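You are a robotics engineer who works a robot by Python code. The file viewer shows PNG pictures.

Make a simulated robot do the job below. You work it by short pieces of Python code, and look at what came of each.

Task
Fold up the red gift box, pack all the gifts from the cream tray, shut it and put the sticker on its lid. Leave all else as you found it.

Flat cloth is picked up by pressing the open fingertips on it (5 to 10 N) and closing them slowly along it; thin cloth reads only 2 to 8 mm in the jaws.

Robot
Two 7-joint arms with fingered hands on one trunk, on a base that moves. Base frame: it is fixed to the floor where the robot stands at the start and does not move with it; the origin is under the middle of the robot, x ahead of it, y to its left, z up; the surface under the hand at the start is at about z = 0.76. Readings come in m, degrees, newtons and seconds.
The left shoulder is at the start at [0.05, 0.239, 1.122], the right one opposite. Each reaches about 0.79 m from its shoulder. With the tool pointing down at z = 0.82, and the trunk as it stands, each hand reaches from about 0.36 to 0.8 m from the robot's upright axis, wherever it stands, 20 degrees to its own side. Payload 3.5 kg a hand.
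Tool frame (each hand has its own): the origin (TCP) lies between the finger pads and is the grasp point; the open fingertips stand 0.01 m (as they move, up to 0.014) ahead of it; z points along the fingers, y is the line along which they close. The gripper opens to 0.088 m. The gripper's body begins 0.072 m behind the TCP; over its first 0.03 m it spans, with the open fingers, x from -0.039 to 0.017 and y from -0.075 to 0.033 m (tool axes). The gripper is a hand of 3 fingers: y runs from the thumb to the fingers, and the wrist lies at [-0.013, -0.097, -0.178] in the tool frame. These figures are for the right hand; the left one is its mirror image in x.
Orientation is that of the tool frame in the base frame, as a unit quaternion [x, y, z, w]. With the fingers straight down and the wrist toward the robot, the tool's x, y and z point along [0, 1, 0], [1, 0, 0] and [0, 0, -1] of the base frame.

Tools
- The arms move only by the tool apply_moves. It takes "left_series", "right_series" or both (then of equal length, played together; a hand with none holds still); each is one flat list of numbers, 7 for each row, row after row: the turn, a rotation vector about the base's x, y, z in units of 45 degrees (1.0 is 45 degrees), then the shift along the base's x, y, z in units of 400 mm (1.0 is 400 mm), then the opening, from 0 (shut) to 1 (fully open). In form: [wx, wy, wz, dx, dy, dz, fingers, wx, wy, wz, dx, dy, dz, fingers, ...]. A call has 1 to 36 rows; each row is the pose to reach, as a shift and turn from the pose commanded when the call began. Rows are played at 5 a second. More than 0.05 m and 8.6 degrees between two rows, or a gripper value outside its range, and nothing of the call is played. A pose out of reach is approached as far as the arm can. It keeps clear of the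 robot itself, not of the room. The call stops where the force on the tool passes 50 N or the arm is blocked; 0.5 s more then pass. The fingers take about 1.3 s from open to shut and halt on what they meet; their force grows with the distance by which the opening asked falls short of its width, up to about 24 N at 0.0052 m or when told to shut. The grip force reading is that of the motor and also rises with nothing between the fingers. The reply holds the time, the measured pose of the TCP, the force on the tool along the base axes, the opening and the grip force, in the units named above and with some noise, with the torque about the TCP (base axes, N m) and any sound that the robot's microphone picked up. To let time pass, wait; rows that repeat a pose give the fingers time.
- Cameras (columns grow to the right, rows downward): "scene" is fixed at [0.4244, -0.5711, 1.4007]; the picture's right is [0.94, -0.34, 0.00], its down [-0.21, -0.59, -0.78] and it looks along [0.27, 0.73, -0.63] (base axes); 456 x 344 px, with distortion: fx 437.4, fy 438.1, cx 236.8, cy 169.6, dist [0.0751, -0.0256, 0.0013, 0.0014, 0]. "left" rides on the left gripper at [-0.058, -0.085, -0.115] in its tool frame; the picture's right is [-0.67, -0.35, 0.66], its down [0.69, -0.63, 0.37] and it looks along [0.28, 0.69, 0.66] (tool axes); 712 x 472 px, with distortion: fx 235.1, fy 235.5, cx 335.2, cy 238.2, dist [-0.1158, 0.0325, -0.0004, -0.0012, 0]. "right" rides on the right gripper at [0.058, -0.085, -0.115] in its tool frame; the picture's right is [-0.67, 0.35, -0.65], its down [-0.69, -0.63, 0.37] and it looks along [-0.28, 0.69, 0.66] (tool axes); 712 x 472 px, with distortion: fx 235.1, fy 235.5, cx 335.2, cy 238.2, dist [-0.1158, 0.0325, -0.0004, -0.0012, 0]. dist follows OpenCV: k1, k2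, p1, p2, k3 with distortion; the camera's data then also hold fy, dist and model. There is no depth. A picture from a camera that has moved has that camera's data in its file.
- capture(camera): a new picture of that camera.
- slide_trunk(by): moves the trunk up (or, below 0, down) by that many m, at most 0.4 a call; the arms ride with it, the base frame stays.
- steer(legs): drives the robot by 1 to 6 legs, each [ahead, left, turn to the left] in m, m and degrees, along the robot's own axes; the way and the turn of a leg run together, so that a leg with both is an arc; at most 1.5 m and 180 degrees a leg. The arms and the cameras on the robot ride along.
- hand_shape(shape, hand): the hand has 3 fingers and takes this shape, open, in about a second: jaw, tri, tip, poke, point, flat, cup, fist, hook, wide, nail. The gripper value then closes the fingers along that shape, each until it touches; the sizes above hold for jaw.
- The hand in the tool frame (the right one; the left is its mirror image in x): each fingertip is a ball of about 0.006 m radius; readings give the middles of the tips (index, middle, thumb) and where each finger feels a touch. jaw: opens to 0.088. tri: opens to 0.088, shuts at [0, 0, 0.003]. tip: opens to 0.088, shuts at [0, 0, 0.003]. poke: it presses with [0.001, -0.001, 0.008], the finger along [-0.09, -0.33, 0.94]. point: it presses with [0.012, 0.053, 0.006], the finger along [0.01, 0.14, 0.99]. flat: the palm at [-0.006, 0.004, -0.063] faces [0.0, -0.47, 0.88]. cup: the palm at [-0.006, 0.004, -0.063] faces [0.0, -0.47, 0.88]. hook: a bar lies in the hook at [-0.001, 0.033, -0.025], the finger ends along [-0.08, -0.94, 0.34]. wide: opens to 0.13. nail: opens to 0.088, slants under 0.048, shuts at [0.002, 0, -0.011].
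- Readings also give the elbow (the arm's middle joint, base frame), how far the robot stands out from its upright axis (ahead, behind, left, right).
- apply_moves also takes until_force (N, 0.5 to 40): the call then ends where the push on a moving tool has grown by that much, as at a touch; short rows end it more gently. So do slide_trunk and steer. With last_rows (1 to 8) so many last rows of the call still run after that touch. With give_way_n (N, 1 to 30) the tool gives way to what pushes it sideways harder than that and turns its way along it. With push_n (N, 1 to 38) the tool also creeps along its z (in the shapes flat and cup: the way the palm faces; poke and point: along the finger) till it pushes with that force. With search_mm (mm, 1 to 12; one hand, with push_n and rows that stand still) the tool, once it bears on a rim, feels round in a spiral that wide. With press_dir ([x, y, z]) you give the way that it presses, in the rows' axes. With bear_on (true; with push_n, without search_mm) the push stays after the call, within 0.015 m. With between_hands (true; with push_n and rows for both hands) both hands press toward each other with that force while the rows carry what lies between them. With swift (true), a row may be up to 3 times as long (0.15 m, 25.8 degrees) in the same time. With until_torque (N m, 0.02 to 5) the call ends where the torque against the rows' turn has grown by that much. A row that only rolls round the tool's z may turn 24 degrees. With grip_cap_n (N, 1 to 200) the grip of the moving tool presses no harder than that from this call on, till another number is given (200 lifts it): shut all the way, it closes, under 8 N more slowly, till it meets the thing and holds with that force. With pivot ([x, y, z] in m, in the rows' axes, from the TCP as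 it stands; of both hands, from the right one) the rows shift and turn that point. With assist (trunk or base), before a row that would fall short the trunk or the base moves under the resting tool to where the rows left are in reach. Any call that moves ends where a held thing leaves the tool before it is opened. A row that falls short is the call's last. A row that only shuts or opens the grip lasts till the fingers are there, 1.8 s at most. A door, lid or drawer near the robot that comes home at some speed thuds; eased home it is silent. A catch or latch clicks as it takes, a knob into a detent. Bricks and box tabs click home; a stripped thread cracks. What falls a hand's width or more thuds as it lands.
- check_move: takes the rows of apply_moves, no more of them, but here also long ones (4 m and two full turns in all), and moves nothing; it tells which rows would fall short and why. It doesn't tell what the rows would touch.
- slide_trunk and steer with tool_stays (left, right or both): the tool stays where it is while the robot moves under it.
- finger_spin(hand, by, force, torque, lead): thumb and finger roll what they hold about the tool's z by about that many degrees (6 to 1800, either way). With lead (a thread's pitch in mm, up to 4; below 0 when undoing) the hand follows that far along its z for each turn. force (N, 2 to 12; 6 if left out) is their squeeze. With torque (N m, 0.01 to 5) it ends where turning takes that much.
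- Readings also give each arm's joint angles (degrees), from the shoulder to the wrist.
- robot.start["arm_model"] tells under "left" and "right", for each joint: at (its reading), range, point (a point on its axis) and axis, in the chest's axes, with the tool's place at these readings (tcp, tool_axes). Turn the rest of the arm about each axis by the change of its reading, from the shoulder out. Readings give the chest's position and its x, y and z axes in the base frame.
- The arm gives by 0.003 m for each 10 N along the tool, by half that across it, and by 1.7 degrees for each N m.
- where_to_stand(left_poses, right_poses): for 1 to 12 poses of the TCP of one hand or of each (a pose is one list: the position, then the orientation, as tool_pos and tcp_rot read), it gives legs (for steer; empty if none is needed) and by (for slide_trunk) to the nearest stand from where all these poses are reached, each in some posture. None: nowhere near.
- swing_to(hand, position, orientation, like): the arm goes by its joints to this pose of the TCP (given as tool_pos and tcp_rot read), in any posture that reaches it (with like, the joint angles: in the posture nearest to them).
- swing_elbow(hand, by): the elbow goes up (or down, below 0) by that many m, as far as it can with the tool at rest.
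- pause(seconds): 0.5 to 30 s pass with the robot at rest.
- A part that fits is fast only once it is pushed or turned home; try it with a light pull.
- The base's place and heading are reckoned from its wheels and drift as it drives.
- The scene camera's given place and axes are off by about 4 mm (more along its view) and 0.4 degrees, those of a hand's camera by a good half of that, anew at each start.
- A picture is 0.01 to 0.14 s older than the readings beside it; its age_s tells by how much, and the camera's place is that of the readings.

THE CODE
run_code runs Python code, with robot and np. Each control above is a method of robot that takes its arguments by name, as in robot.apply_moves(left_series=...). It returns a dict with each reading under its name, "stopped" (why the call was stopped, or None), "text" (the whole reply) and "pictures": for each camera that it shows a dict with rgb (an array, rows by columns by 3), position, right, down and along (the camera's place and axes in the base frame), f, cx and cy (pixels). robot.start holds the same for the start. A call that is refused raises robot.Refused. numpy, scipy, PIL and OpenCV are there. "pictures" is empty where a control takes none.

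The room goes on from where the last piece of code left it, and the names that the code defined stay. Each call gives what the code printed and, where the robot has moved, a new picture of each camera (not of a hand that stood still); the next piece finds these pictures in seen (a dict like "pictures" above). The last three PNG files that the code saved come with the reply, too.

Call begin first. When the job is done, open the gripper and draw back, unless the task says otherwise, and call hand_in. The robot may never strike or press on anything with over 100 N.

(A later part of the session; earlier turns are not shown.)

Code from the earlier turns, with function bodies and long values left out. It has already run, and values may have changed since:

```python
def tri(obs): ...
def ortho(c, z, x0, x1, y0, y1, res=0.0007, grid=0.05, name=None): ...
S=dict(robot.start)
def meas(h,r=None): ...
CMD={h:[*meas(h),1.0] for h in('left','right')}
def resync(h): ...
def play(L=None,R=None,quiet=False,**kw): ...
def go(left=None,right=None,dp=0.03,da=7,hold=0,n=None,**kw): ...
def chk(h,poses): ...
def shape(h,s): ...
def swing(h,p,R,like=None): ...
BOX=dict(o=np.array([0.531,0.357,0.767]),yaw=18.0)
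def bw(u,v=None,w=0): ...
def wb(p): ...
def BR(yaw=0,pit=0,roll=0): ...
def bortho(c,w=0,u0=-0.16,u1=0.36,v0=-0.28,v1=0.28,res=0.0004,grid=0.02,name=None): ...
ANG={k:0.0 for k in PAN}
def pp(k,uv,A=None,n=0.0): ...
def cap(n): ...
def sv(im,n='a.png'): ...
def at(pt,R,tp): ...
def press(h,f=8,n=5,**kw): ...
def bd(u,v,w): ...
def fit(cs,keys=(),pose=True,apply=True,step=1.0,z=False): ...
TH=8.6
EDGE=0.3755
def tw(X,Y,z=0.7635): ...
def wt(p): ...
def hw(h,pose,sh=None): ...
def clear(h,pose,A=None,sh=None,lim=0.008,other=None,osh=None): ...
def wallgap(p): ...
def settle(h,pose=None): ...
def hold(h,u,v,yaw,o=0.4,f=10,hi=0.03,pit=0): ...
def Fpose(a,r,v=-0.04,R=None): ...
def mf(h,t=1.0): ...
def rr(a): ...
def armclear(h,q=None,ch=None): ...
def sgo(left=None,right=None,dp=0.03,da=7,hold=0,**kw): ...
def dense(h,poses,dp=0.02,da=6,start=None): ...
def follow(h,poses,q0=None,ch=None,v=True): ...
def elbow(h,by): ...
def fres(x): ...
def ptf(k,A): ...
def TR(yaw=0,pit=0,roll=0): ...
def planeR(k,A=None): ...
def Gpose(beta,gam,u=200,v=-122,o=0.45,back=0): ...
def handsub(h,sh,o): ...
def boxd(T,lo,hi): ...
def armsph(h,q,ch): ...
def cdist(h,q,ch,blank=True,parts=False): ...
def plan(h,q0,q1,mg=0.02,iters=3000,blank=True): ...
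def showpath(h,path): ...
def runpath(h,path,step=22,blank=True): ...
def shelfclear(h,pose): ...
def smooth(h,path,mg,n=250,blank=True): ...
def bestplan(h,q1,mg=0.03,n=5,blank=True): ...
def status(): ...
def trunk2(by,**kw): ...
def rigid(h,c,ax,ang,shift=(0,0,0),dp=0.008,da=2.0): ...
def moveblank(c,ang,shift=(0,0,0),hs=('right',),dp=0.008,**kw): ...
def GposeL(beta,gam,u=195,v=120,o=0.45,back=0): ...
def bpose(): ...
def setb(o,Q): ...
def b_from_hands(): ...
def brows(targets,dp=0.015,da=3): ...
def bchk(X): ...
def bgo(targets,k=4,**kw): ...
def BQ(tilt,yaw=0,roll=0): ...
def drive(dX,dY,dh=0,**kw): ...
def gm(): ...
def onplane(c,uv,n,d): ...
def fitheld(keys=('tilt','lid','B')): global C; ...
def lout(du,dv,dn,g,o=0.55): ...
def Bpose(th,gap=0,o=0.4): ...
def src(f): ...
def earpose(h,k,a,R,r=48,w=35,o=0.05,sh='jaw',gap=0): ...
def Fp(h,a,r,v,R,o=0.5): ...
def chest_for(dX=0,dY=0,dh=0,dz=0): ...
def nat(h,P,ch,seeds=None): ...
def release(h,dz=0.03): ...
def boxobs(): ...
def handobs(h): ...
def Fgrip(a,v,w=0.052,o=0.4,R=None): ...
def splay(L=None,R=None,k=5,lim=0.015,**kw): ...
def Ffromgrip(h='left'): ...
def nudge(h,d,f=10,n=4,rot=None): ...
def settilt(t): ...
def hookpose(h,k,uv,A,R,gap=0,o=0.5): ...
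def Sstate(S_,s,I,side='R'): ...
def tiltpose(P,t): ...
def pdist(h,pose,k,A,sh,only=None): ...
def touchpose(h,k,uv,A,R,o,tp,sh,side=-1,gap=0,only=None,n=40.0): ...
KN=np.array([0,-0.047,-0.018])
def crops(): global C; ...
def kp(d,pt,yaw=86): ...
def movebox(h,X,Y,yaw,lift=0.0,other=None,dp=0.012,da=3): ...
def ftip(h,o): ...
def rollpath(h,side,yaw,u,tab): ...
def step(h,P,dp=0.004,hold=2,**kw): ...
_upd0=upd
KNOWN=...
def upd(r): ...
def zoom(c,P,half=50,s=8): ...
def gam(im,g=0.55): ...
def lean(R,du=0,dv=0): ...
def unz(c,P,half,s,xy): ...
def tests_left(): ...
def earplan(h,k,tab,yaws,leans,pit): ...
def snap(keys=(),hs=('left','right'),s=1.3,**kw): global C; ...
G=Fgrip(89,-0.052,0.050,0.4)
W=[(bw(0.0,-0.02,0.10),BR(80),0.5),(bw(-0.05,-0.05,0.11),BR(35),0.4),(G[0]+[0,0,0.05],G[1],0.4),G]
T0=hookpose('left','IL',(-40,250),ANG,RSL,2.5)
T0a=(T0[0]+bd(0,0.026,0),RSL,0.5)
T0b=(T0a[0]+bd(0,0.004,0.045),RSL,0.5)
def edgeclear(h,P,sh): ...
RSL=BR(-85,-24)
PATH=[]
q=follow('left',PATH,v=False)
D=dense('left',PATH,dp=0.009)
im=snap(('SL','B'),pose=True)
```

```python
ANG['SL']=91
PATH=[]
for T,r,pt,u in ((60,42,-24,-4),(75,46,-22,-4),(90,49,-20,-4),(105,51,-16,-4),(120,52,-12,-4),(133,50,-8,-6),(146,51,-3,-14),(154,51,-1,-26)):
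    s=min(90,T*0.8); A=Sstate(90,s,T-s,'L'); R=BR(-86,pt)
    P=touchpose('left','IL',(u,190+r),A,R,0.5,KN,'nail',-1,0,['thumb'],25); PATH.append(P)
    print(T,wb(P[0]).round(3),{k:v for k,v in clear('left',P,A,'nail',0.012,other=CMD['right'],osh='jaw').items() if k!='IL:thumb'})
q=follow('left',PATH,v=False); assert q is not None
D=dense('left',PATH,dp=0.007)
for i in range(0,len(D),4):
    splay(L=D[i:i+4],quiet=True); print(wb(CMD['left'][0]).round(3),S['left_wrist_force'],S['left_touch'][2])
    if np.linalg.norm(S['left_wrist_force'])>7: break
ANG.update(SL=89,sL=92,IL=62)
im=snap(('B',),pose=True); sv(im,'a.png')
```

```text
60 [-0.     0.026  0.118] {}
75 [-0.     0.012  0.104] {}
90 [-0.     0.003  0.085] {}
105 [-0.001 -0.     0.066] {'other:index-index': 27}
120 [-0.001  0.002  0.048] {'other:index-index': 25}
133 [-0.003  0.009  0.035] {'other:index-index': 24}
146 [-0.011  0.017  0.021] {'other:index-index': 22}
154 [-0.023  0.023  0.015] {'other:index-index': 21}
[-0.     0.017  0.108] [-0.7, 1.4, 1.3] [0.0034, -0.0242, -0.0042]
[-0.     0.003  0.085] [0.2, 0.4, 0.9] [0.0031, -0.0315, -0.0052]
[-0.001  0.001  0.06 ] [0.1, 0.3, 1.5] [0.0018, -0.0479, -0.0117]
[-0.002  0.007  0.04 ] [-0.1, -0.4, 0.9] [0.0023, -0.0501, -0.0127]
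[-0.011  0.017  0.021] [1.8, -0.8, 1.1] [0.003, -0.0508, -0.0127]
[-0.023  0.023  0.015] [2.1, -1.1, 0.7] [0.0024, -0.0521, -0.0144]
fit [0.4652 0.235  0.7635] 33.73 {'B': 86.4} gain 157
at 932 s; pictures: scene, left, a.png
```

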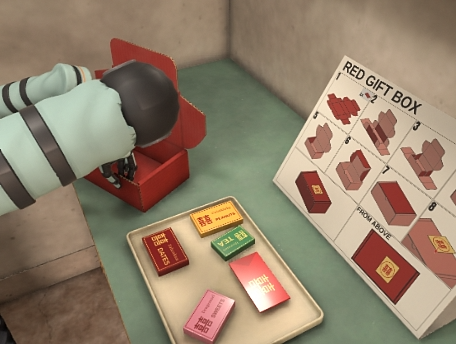

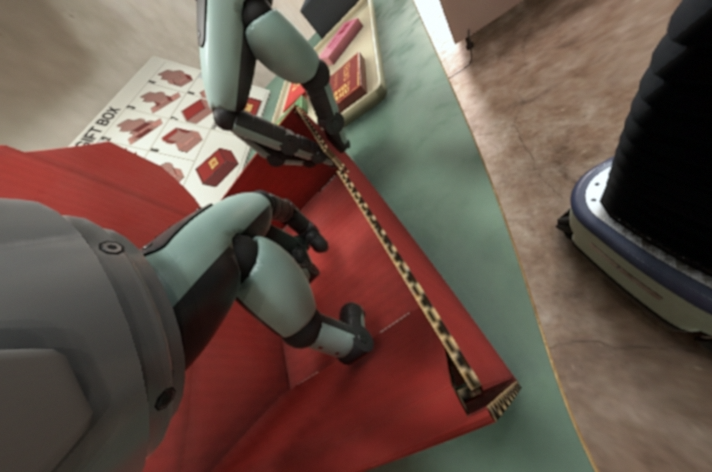

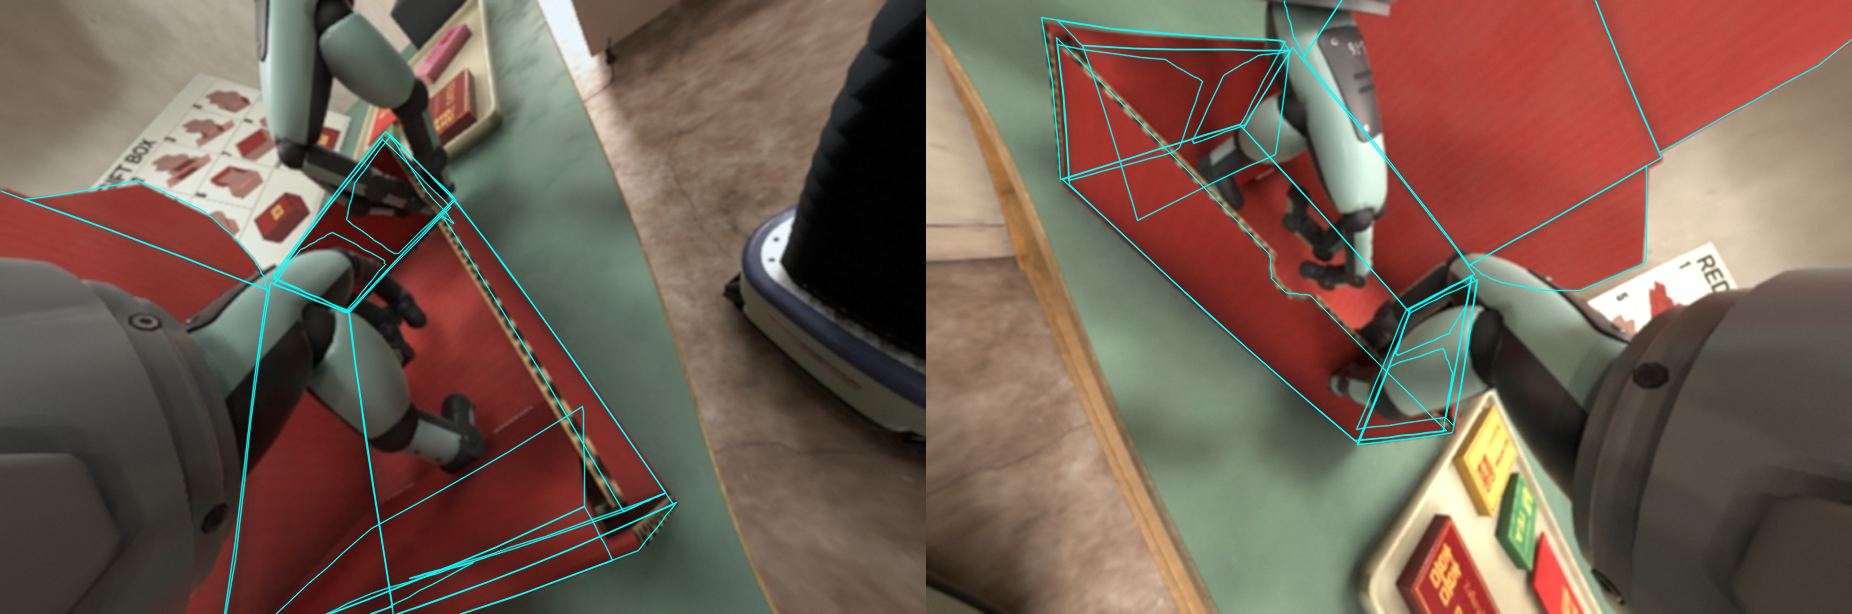

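```python
HEARD=[]
def upd(r):
    _upd0(r)
    for l in r['text'].split('\n'):
        if l.strip() and not l.startswith(KNOWN) and not l.startswith(('stopped','left hand out','right hand out')):
            print('   >>',l); HEARD.append((r.get('t'),l))
A=Sstate(89,90,72,'L'); R=BR(-88,2)
P=touchpose('left','IL',(-34,190+52),A,R,0.5,KN,'nail',-1,0,['thumb'],25); print(wb(P[0]),clear('left',P,A,'nail',0.008,other=CMD['right'],osh='jaw'))
step('left',P)
n0=len(HEARD)
for i in range(1,16):
    Q=(P[0]+bd(0,0.002*i,0.0003*i),R,0.5); r_=step('left',Q,hold=1)
    if len(HEARD)>n0 or np.linalg.norm(S['left_wrist_force'])>14 or r_['stopped']: break
print(wb(meas('left')[0]+meas('left')[1].apply(KN)),S['right_wrist_force'])
im=snap(('B',),pose=True); sv(im,'a.png')
```

```text
[-0.03238265  0.02989054  0.0078389 ] {'IL:thumb': 2, 'other:index-index': 22}
[-0.0322  0.0269  0.011 ] [1.7, -1.0, 0.7] 0.0452 0.1 None []
[-0.0308  0.0299  0.0103] [0.8, -1.3, 0.4] 0.0447 0.1 None []
[-0.0318  0.0314  0.0108] [1.3, -2.2, 0.4] 0.0451 0.1 None []
[-0.0313  0.0333  0.0104] [1.3, -2.6, 0.2] 0.045 0.1 None []
[-0.0313  0.0354  0.0113] [1.2, -2.2, -0.2] 0.045 0.0 None []
[-0.0314  0.0356  0.0116] [3.3, -4.6, 0.1] 0.0458 0.1 None []
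[-0.031   0.0382  0.0121] [4.7, -8.4, -0.1] 0.0458 0.0 None []
[-0.0328  0.0379  0.0127] [3.9, -9.7, -1.1] 0.0465 0.1 None []
[-0.0319  0.0407  0.0141] [5.1, -10.9, 0.0] 0.0465 0.1 None []
[-0.0322  0.0418  0.0135] [6.8, -13.5, 0.1] 0.0465 0.1 None []
[-0.03409612  0.08794465  0.03338779] [-3.1, 10.8, 13.3]
fit [0.4619 0.241  0.7635] 35.4 {'B': 87.2} gain 8826
at 940 s; pictures: scene, left, a.png
```

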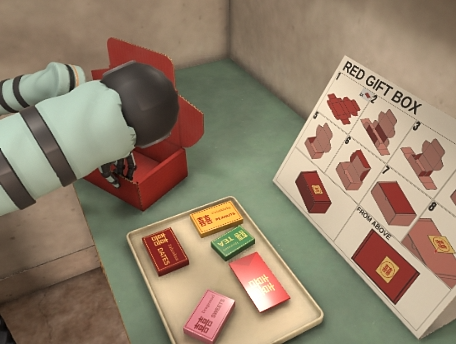

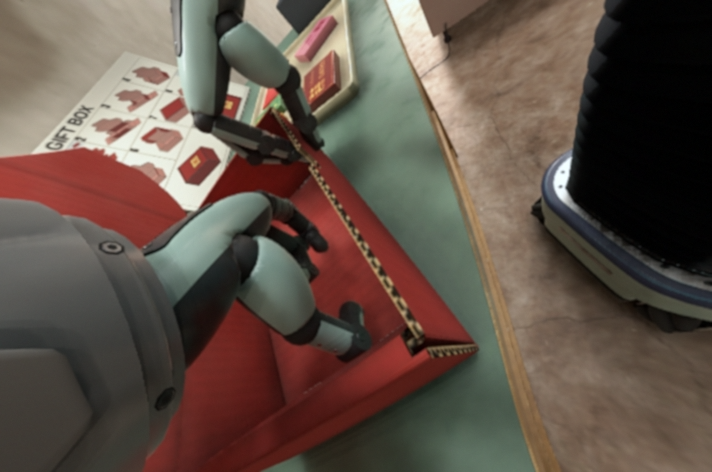

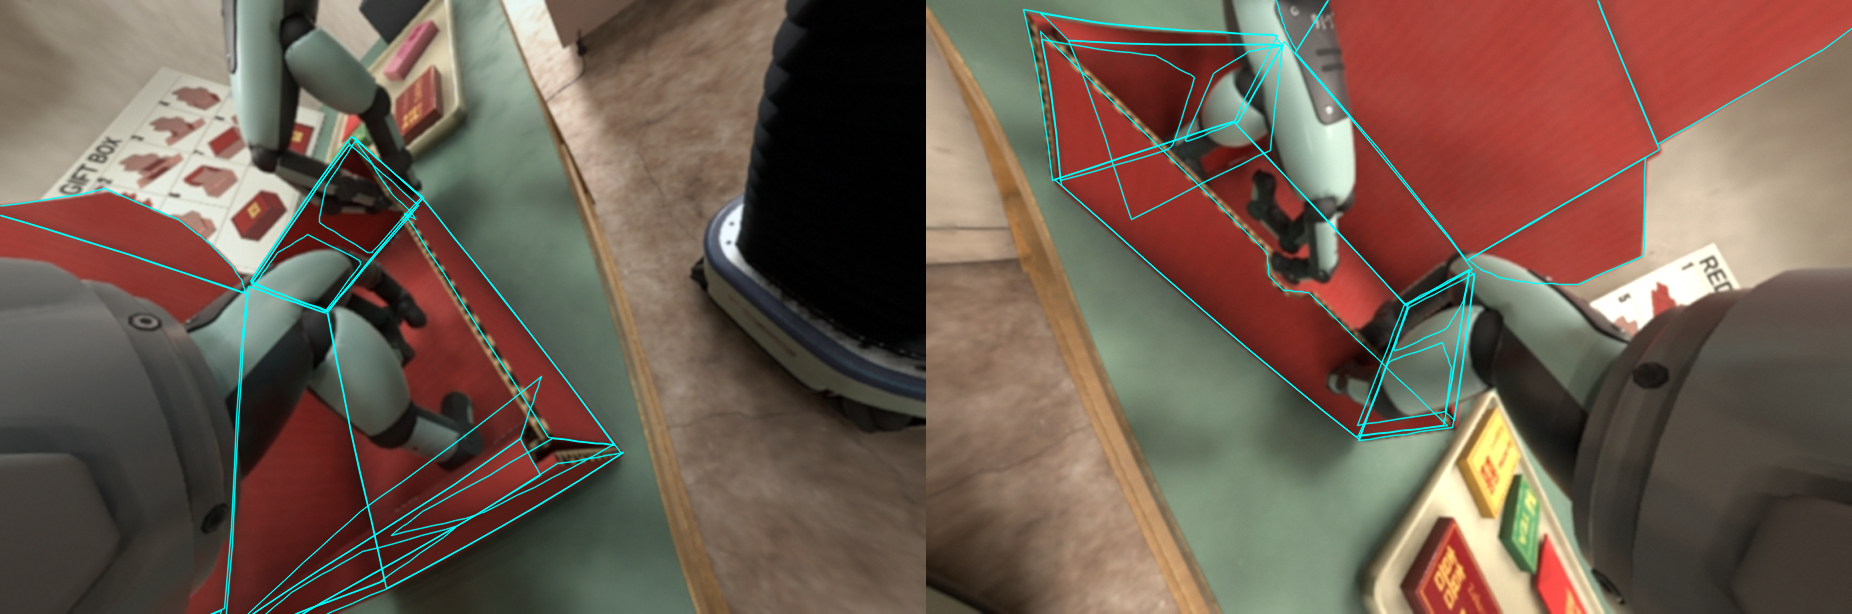

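```python
resync('left'); kn=CMD['left'][0]+CMD['left'][1].apply(KN)
def kp(d,pt,yaw=-88): 
    R=BR(yaw,pt); return (at(kn+bd(*d),R,KN),R,0.5)
r_=robot.apply_moves(left_series=[float(x) for t in (1,2,3,4) for x in (0,0,0,*(bd(0,-0.003*t,0)/0.4),0.5)]); upd(r_); settle('left',kp((0.002,-0.006,0.0),0))
print(S['left_wrist_force'])
splay(L=dense('left',[kp((0.012,-0.014,0.006),-6),kp((0.024,-0.024,0.014),-12),kp((0.026,-0.03,0.028),-14),kp((0.026,-0.03,0.062),-16),kp((0.026,0.008,0.097),-16),kp((0.026,0.053,0.102),-16)],dp=0.009))
shape('left','jaw')
ANG.update(SL=72,sL=85,IL=25)
im=snap(('B','SL'),pose=True); print(Ffromgrip('right')); sv(im,'a.png')
```

```text
[0.8, -1.1, 0.2]
t=948.5 stop=None
 l p=[0.4094, 0.3079, 0.8962] F=[-0.3, 0.1, 0.9] M=[-0.01, -0.05, -0.01] op=0.0446 gf=0.0 elb=[0.0739, 0.461, 0.9212]
  right_touch: [[0.0047, -0.0005, 0.0031], [-0.0078, -0.0005, 0.0011], [0.0001, -0.0041, 0.0023]] | left joints allow a turn about the tool's z of: [80.0, -120.0] | stops so far: 2
{'left': (0.174, 0.115)}
fit [0.4627 0.2377 0.7635] 36.02 {'B': 87.1, 'SL': 81.8} gain 4519
(np.float64(89.15983872230788), array([-0.0711775 , -0.05140305,  0.04619972]))
at 949 s; pictures: scene, left, a.png
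```

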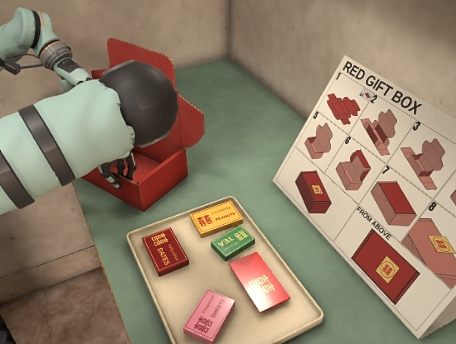

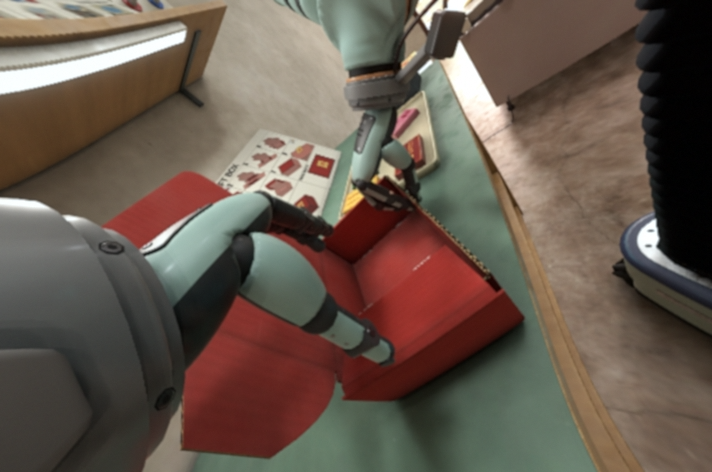

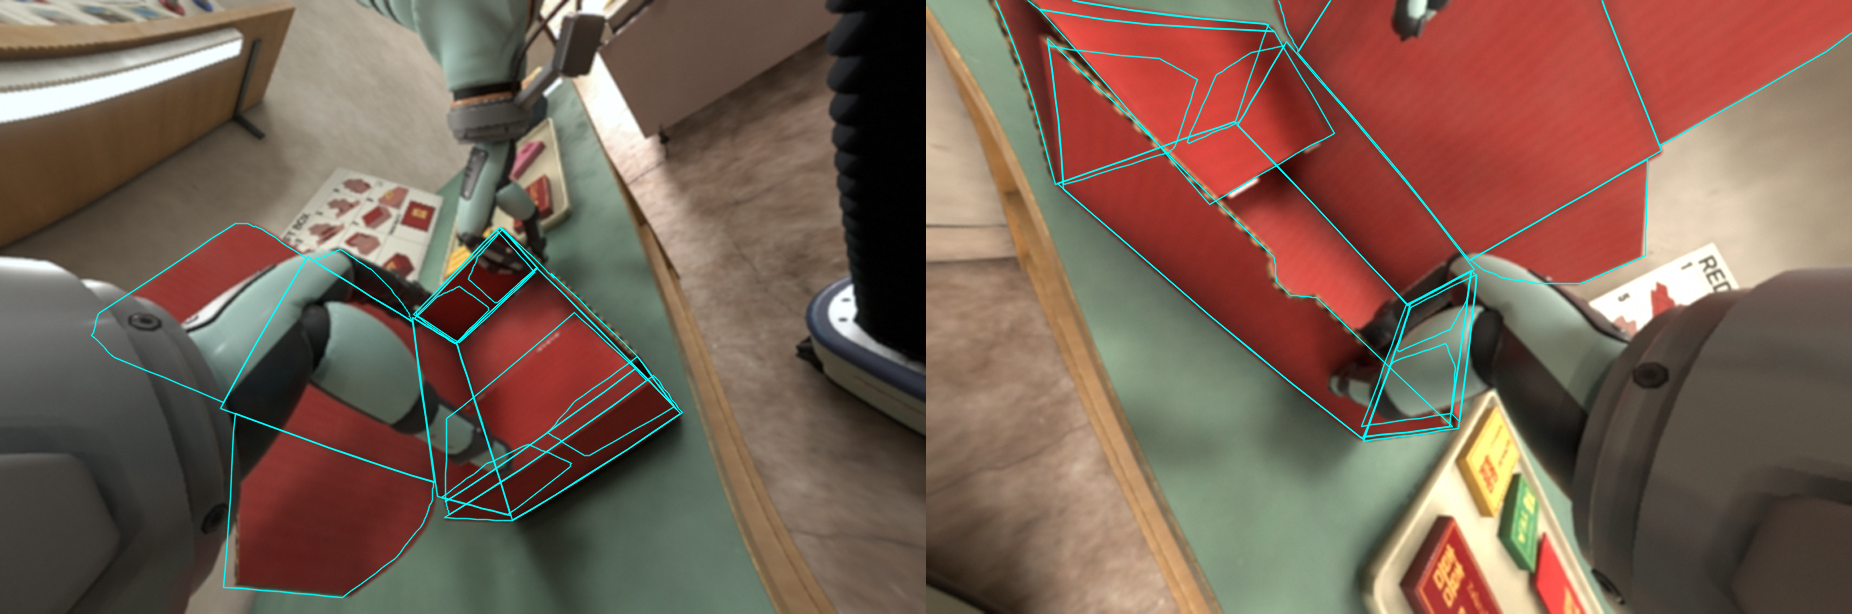

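```python
RQ=BR(-88,0)
seq=[(0.098,0.10,0.64),(0.098,0.068,0.64),(0.0855,0.066,0.63),(0.0865,0.052,0.58),(0.0905,0.040,0.49),(0.094,0.031,0.41),(0.097,0.0245,0.34)]
PP=[(bw(0.0,v,w),RQ,o) for v,w,o in seq]
print([clear('left',P,Sstate(90,90,90,'L'),'jaw',0.008,other=CMD['right'],osh='jaw') for P in PP])
q=follow('left',PP,v=False); assert q is not None
sgo(left=PP[0],quiet=True)
for P in PP[1:]:
    r_=step('left',P,dp=0.005,hold=1); print('     ',r_.get('left_touch'))
    if np.linalg.norm(S['left_wrist_force'])>14: break
ANG.update(SL=89,sL=92,IL=68)
im=snap(('B',),pose=True); sv(im,'a.png')
```

```text
[{}, {}, {'SL:thumb': 3, 'sL:thumb': 5}, {'SL:thumb': 2, 'sL:thumb': 7}, {'SL:thumb': 2}, {'SL:thumb': 2}, {'SL:thumb': 2}]
[0.     0.0987 0.0694] [-0.5, 0.1, -0.3] 0.0572 0.1 None []
      [None, [0.0131, 0.0342, 0.0097], None]
[-0.0001  0.0841  0.066 ] [-1.2, 0.3, 0.3] 0.0572 0.0 None []
      [None, None, [-0.0001, -0.0298, 0.0015]]
[0.0001 0.0849 0.0537] [-0.4, -0.2, 0.2] 0.0524 0.1 None []
      None
[0.0002 0.0909 0.041 ] [-1.0, 1.5, 3.3] 0.0345 2.2 None []
      [[-0.0048, 0.0168, 0.0062], None, [-0.0003, -0.0184, 0.0027]]
[0.0008 0.0919 0.0328] [0.4, -0.2, 1.1] 0.0357 0.0 None []
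      [[-0.0052, 0.0176, 0.0046], None, None]
[0.0004 0.0957 0.0256] [0.0, 1.7, 1.9] 0.0266 6.0 None []
      [[-0.0054, 0.0126, 0.0042], [0.0097, 0.0133, 0.004], [0.0001, -0.0128, 0.0018]]
fit [0.4636 0.2384 0.7635] 35.12 {'B': 87.6} gain 1635
at 958 s; pictures: scene, left, a.png
```

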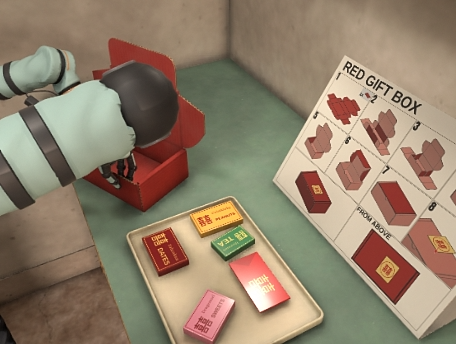

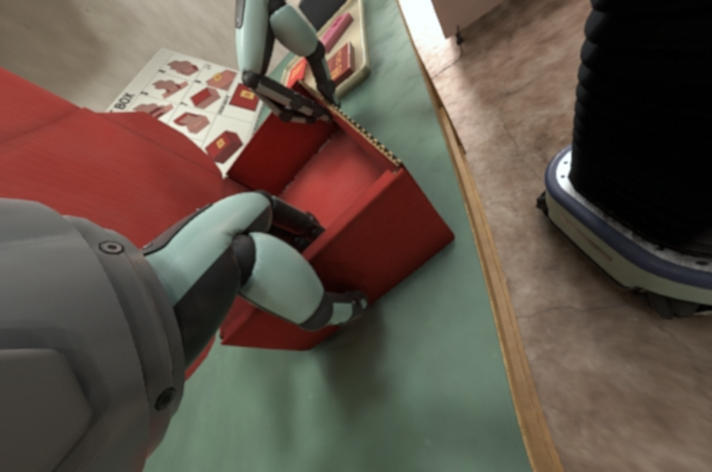

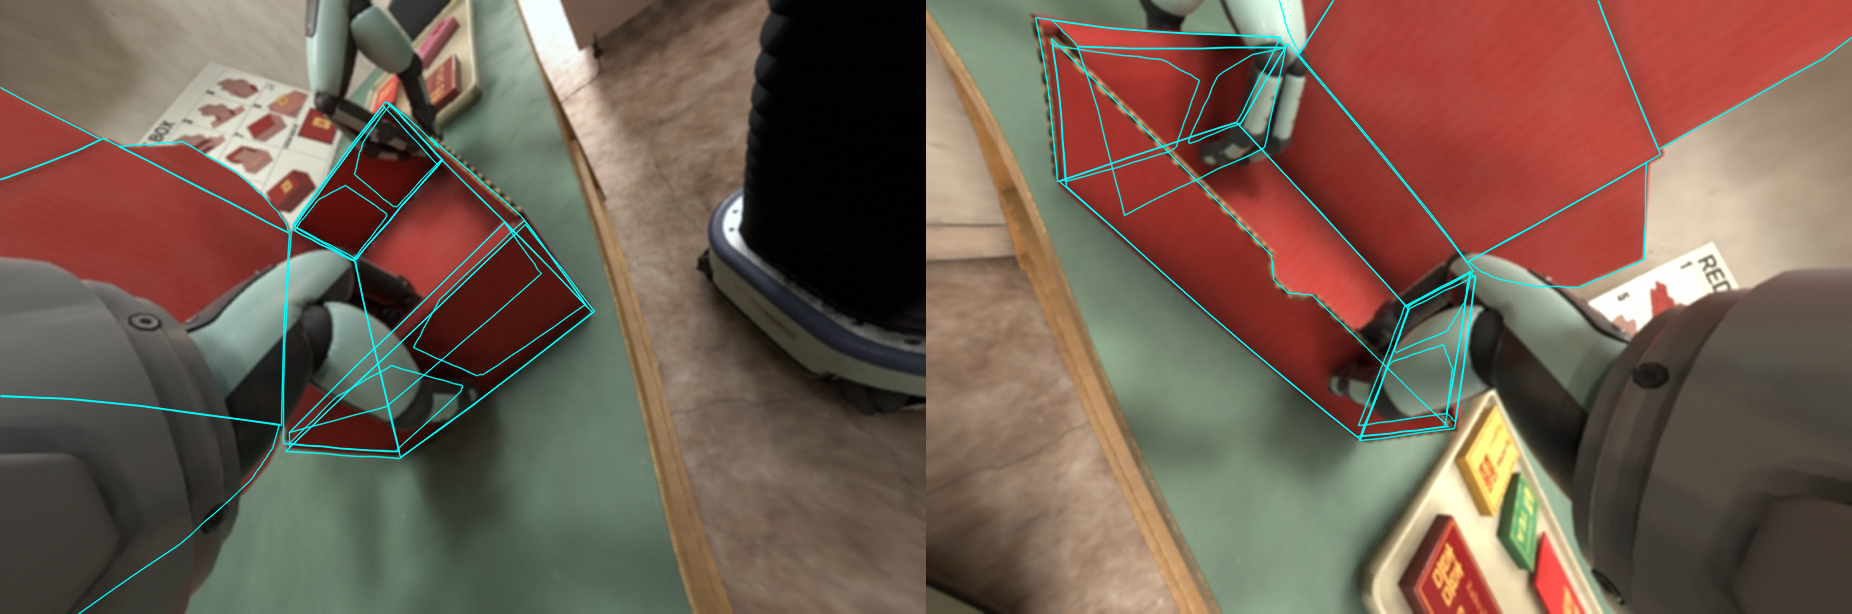

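```python
RQ=BR(-88,0); n0=len(HEARD)
for v,w,o in ((0.098,0.024,0.27),(0.100,0.0235,0.2),(0.102,0.023,0.13),(0.1035,0.023,0.06),(0.1045,0.023,0.0)):
    r_=step('left',(bw(0.0,v,w),RQ,o),hold=2); print('     ',r_.get('left_touch'))
    if len(HEARD)>n0: break
C={h:cap(h) for h in('left','right')}
sv(gam(zoom(C['right'],bw(-0.03,0.105,0.04),110,4),0.8),'b.png')
```

```text
[-0.0009  0.0959  0.025 ] [-1.2, -1.9, 2.5] 0.0227 1.4 None []
      [[-0.0048, 0.0131, 0.0057], [0.009, 0.0124, 0.006], [-0.0013, -0.013, 0.003]]
[0.     0.0978 0.0237] [-2.1, -0.1, 1.6] 0.0186 9.4 None []
      [[-0.0054, 0.0104, 0.0031], [0.0087, 0.0114, 0.003], [0.0002, -0.01, 0.0018]]
   >> heard: click, click
[0.     0.1018 0.0242] [-2.3, 4.1, 0.0] 0.0128 16.7 None ['heard: click, click']
      [[-0.0056, 0.0049, 0.0005], [0.0091, 0.0051, 0.001], [-0.0003, -0.0041, 0.0012]]
at 961 s; pictures: scene, left, b.png
```

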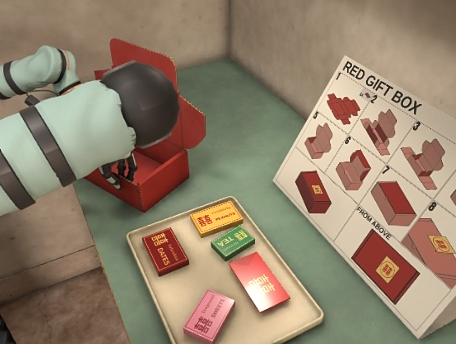

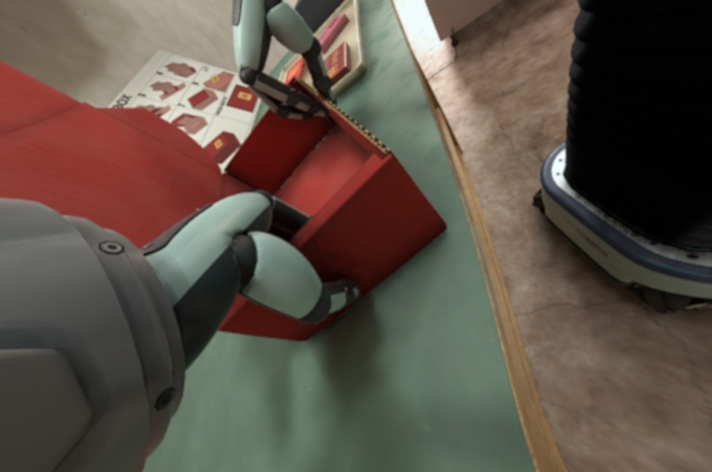

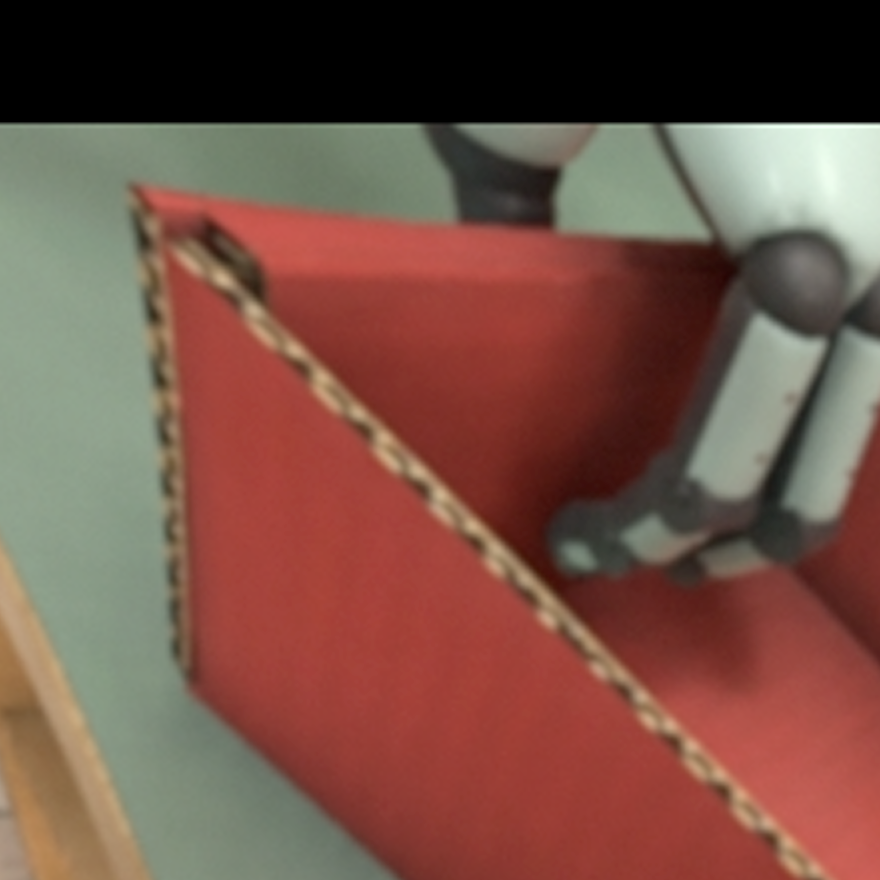

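```python
step('left',(bw(0.0,0.1035,0.023),RQ,0.0),hold=3)
resync('left'); p,R,o=CMD['left']
for o in (0.2,0.45):
    r_=step('left',(p,R,o),hold=2); print(r_.get('left_touch'))
sgo(left=(p+[0,0,0.09],R,0.45),quiet=True)
ANG.update(SL=90,sL=90,IL=90,eFL=90,eBL=90)
im=snap(('B',),pose=True); sv(im,'a.png')
sgo(left=(tw(0.36,0.33,0.92),TR(-45,-10),0.45),quiet=True)
release('right',0.006); print(mf('right'))
movebox('right',0.492,0.165,TH+10)
im=snap(('B',),pose=True,step=2); sv(im,'b.png'); print(wt(BOX['o']),BOX['yaw']-TH,Ffromgrip('right'))
```

```text
>> heard: click, click, click, click
[0.0004 0.1022 0.0247] [0.4, 1.3, 0.1] 0.0096 23.9 None ['heard: click, click, click, click']
   >> heard: click, click
[0.     0.1022 0.0245] [-1.0, 0.0, 0.5] 0.015 0.2 None ['heard: click, click']
None
[0.0002 0.1022 0.0245] [-0.5, 0.2, 0.1] 0.0383 0.1 None []
None
fit [0.4654 0.236  0.7635] 34.68 {'B': 87.5} gain 2930
[-0.08  0.06  1.3 ]
t=972.1 stop=None
 r p=[0.4116, 0.1662, 0.8112] F=[-0.1, 0.0, 0.4] M=[0.0, -0.04, 0.01] op=0.0001 gf=23.8 elb=[0.4531, -0.0786, 1.1501]
  right_touch: [[0.0045, -0.0016, 0.0029], [-0.0115, 0.0008, 0.0028], [-0.0018, -0.0044, 0.0021]] | right joints allow a turn about the tool's z of: [20.0, -80.0] | stops so far: 2
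{'right': (0.133, 0.504)}
fit [0.4444 0.2436 0.7635] 31.2 {'B': 87.1} gain 35065
[0.47578231 0.17436851 0.7635    ] 22.59503663049727 (np.float64(90.21708159138853), array([-0.07032923, -0.05097573,  0.04507099]))
at 972 s; pictures: scene, right, left, a.png, b.png
```

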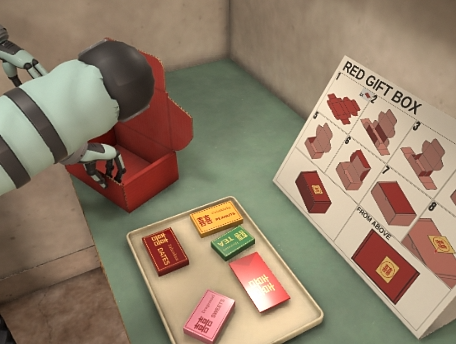

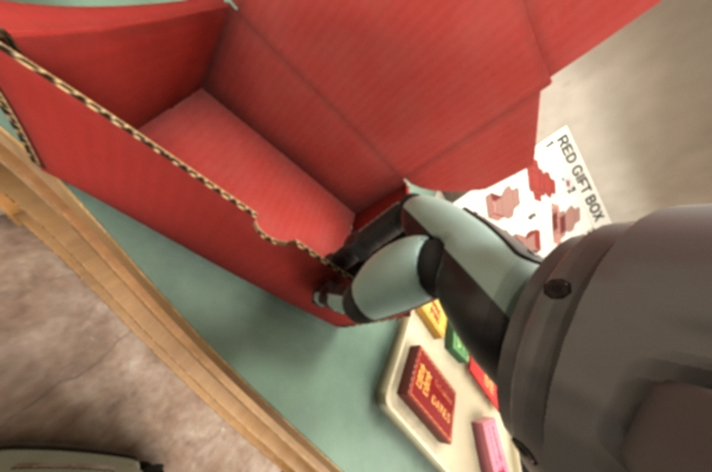

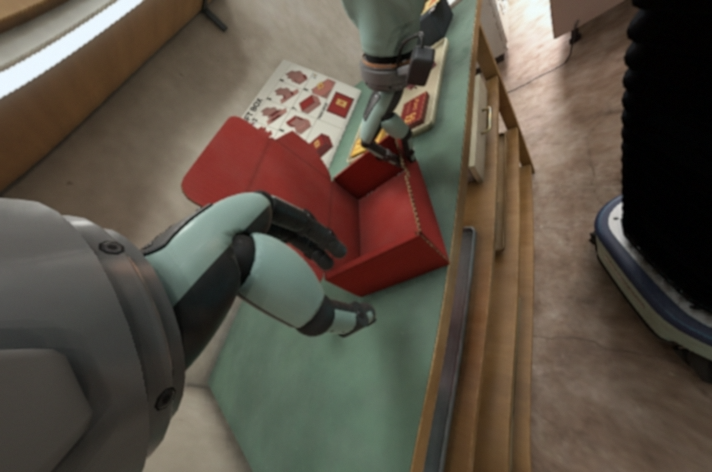

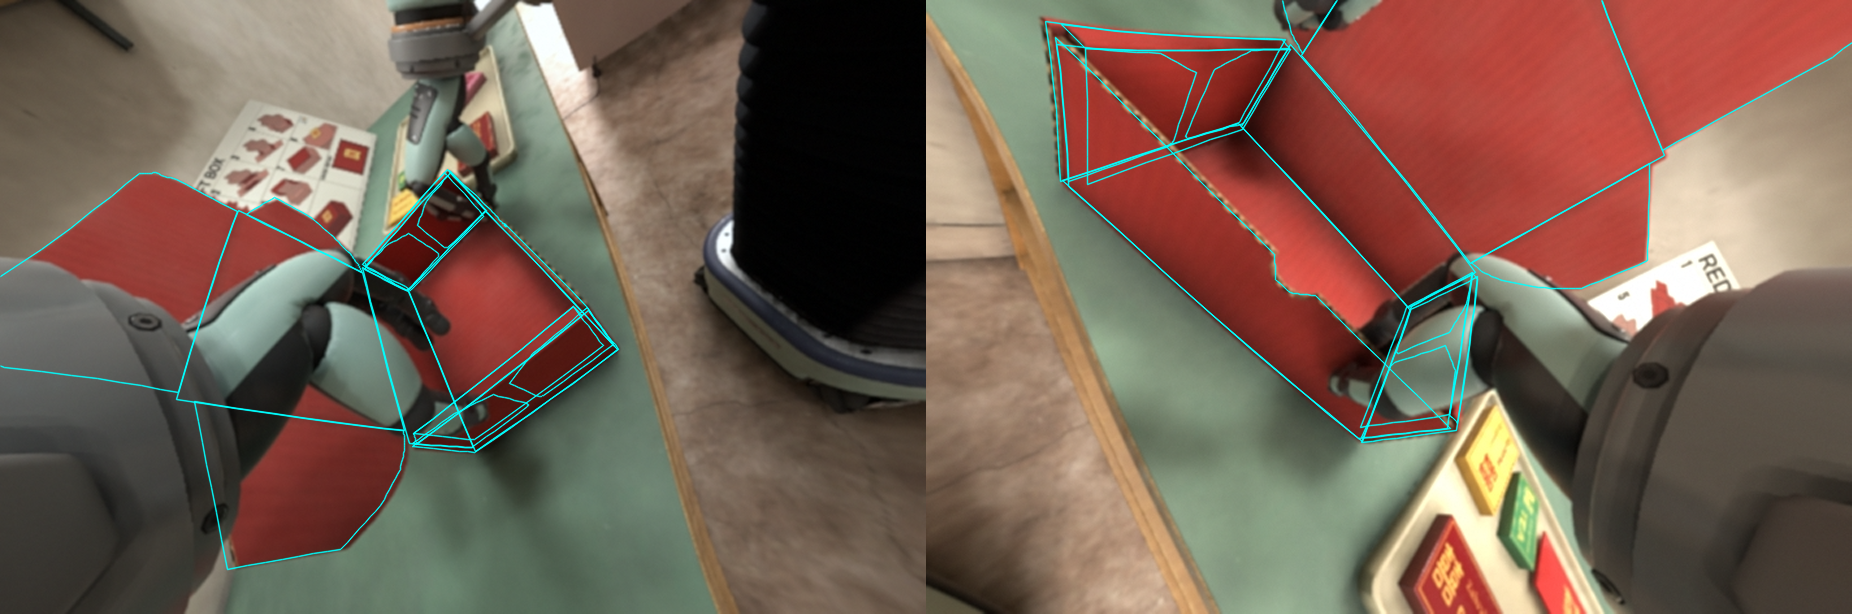

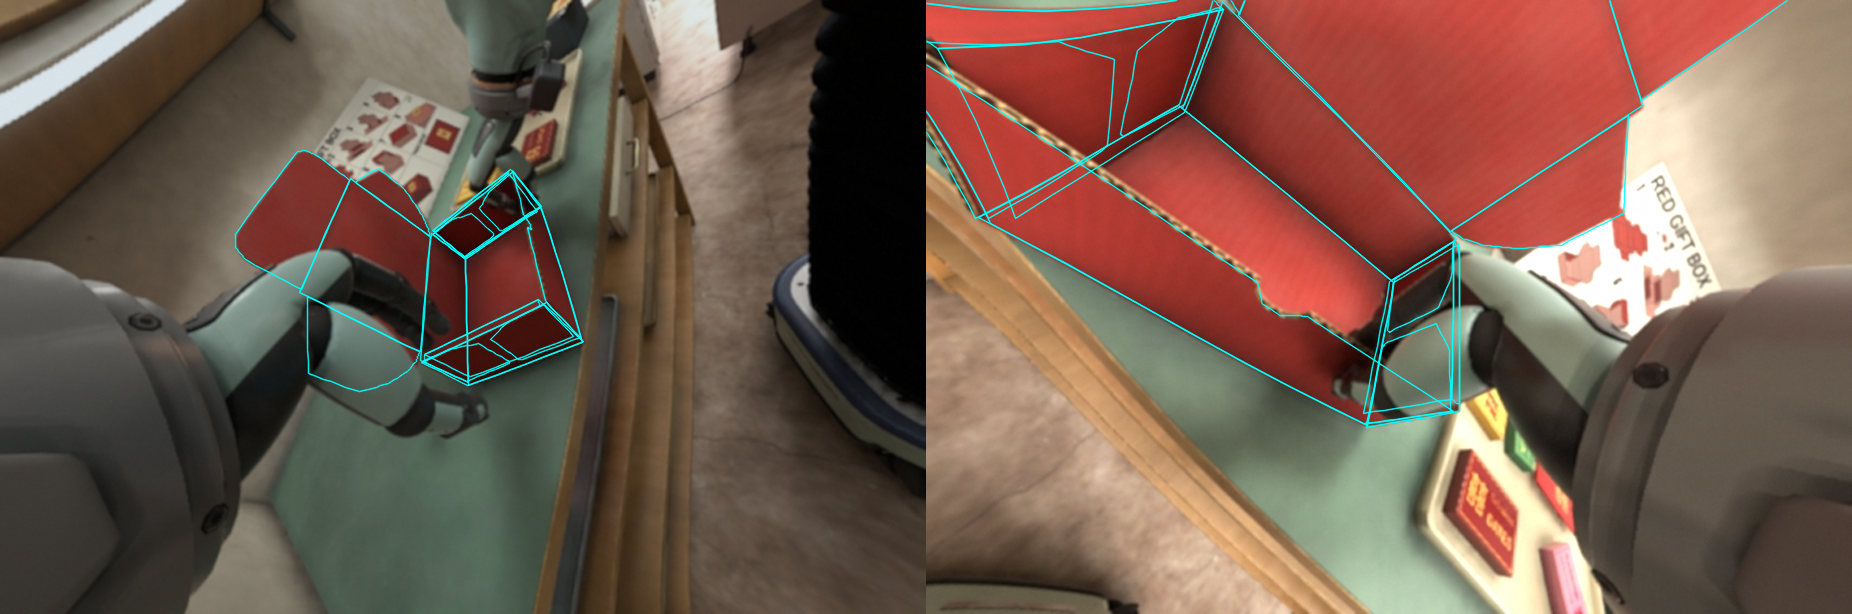

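```python
import inspect
print(status())
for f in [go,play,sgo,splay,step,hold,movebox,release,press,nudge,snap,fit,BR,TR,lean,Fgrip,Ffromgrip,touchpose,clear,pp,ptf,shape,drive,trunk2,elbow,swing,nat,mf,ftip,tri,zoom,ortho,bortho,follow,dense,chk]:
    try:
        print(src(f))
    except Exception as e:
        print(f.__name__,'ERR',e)
```

```text
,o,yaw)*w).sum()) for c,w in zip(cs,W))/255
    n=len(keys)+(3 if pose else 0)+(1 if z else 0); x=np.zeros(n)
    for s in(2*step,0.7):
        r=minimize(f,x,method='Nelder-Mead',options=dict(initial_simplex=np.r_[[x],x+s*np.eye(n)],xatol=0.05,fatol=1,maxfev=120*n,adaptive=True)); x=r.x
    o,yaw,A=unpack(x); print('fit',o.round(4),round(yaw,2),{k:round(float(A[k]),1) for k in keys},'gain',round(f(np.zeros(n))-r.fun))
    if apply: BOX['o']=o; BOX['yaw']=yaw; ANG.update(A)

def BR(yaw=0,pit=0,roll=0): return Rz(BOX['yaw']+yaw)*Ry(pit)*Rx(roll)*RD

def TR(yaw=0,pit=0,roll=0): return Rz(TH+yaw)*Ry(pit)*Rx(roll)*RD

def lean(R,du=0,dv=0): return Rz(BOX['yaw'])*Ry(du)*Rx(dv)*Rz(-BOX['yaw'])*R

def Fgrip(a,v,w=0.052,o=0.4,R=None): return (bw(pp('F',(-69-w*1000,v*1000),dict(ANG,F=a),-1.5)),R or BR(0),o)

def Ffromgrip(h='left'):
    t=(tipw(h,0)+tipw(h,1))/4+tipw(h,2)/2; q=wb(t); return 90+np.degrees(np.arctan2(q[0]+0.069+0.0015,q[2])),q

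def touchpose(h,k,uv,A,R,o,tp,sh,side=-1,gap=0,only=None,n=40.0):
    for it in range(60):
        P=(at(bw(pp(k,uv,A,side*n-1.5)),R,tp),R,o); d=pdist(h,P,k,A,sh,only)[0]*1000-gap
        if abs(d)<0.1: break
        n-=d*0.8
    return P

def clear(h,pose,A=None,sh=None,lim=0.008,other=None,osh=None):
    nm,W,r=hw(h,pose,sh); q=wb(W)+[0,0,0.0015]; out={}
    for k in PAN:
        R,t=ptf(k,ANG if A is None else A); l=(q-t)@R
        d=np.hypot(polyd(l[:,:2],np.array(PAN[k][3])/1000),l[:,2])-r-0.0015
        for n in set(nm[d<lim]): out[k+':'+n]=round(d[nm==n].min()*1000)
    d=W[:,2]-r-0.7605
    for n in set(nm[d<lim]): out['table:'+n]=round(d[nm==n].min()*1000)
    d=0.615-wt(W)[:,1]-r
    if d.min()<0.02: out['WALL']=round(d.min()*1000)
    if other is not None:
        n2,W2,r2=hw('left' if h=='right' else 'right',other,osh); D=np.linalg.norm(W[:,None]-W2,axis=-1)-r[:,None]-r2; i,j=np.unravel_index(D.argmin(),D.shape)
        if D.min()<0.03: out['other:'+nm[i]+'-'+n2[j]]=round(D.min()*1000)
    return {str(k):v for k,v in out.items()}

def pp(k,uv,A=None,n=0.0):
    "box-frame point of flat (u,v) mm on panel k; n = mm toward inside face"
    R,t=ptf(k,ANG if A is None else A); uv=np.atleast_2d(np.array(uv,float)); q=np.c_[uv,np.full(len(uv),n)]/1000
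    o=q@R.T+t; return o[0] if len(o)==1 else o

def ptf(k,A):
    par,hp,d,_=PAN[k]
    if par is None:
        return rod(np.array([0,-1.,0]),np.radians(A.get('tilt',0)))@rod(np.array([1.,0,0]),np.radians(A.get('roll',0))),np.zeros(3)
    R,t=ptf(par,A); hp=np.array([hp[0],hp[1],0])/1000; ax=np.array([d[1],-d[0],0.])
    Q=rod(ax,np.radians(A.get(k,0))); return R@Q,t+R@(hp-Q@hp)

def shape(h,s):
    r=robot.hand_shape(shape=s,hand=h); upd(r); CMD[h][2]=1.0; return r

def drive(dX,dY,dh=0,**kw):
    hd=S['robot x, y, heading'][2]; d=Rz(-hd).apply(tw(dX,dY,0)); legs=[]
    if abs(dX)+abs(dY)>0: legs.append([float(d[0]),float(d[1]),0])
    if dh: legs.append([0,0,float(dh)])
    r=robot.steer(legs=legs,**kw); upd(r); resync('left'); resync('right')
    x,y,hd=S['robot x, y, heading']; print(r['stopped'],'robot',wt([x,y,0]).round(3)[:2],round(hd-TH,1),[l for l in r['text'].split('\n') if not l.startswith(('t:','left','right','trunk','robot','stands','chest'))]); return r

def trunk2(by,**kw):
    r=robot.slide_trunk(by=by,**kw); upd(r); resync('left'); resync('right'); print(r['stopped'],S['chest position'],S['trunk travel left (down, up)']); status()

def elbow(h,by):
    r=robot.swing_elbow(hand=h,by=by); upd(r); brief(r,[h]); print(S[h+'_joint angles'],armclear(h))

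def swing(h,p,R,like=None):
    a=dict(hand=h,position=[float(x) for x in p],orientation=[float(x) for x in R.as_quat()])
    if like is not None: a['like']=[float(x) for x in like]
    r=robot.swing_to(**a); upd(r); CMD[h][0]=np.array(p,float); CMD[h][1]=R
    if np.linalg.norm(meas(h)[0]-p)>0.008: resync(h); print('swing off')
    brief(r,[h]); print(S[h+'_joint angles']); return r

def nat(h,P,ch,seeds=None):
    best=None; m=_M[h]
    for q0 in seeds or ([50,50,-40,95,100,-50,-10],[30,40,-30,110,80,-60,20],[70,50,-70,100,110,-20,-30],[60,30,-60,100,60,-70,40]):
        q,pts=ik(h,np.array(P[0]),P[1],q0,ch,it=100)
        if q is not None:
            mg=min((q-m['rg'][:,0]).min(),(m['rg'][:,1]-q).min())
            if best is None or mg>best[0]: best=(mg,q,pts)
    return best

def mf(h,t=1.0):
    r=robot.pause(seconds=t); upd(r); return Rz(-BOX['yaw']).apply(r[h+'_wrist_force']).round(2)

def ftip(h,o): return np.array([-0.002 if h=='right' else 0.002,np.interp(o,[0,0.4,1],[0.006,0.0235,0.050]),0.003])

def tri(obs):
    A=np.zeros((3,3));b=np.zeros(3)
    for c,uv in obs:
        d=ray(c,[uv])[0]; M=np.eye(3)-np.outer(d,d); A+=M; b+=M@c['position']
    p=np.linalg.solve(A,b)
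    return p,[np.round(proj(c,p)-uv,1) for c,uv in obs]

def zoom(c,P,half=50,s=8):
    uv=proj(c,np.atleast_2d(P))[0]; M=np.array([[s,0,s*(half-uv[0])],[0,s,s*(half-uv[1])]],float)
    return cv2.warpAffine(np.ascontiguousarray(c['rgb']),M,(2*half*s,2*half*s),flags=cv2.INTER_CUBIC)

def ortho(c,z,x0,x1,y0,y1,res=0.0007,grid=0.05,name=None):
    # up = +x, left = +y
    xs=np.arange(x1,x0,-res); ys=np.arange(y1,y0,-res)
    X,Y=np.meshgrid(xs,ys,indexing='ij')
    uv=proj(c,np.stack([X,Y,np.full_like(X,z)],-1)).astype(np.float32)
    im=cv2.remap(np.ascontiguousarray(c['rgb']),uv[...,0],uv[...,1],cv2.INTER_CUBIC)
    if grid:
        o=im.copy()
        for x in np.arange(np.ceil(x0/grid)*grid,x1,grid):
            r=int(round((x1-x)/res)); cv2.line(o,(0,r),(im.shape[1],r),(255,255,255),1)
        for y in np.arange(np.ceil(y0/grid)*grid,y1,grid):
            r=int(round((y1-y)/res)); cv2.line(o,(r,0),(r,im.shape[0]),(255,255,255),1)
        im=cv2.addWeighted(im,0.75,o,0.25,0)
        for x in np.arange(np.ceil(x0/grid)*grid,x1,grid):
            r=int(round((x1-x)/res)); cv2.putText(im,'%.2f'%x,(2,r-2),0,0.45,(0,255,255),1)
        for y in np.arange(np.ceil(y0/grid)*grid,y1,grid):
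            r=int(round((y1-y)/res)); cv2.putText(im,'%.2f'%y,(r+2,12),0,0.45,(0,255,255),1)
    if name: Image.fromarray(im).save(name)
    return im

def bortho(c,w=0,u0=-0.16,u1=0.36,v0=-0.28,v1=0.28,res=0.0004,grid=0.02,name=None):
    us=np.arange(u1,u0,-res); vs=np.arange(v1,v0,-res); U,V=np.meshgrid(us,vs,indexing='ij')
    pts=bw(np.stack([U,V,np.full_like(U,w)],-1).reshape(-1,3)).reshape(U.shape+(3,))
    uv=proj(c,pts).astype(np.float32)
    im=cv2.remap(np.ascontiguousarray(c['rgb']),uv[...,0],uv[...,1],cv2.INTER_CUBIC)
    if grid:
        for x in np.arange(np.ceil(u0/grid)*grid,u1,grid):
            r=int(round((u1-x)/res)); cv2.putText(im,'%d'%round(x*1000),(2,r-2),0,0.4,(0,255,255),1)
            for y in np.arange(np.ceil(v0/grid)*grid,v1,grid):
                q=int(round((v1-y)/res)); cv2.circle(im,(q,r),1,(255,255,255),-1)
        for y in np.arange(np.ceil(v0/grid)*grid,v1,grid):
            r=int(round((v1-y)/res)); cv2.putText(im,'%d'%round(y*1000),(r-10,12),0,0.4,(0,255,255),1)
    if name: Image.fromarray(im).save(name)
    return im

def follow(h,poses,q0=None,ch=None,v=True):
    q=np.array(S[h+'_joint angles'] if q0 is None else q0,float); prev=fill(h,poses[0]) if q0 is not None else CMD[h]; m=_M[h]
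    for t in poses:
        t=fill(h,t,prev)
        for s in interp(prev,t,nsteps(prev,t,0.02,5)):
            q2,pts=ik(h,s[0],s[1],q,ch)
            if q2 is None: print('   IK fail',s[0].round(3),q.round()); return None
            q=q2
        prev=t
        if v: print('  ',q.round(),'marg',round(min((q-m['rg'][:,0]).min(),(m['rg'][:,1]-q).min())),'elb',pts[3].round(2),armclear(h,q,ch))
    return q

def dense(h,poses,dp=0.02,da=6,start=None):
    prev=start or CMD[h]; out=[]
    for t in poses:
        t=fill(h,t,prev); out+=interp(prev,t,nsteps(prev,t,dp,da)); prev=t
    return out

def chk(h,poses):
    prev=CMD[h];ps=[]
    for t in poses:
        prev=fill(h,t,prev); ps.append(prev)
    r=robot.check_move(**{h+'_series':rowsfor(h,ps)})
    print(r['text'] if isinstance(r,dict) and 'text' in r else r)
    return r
at 972 s; pictures: none, as the robot has not moved
```

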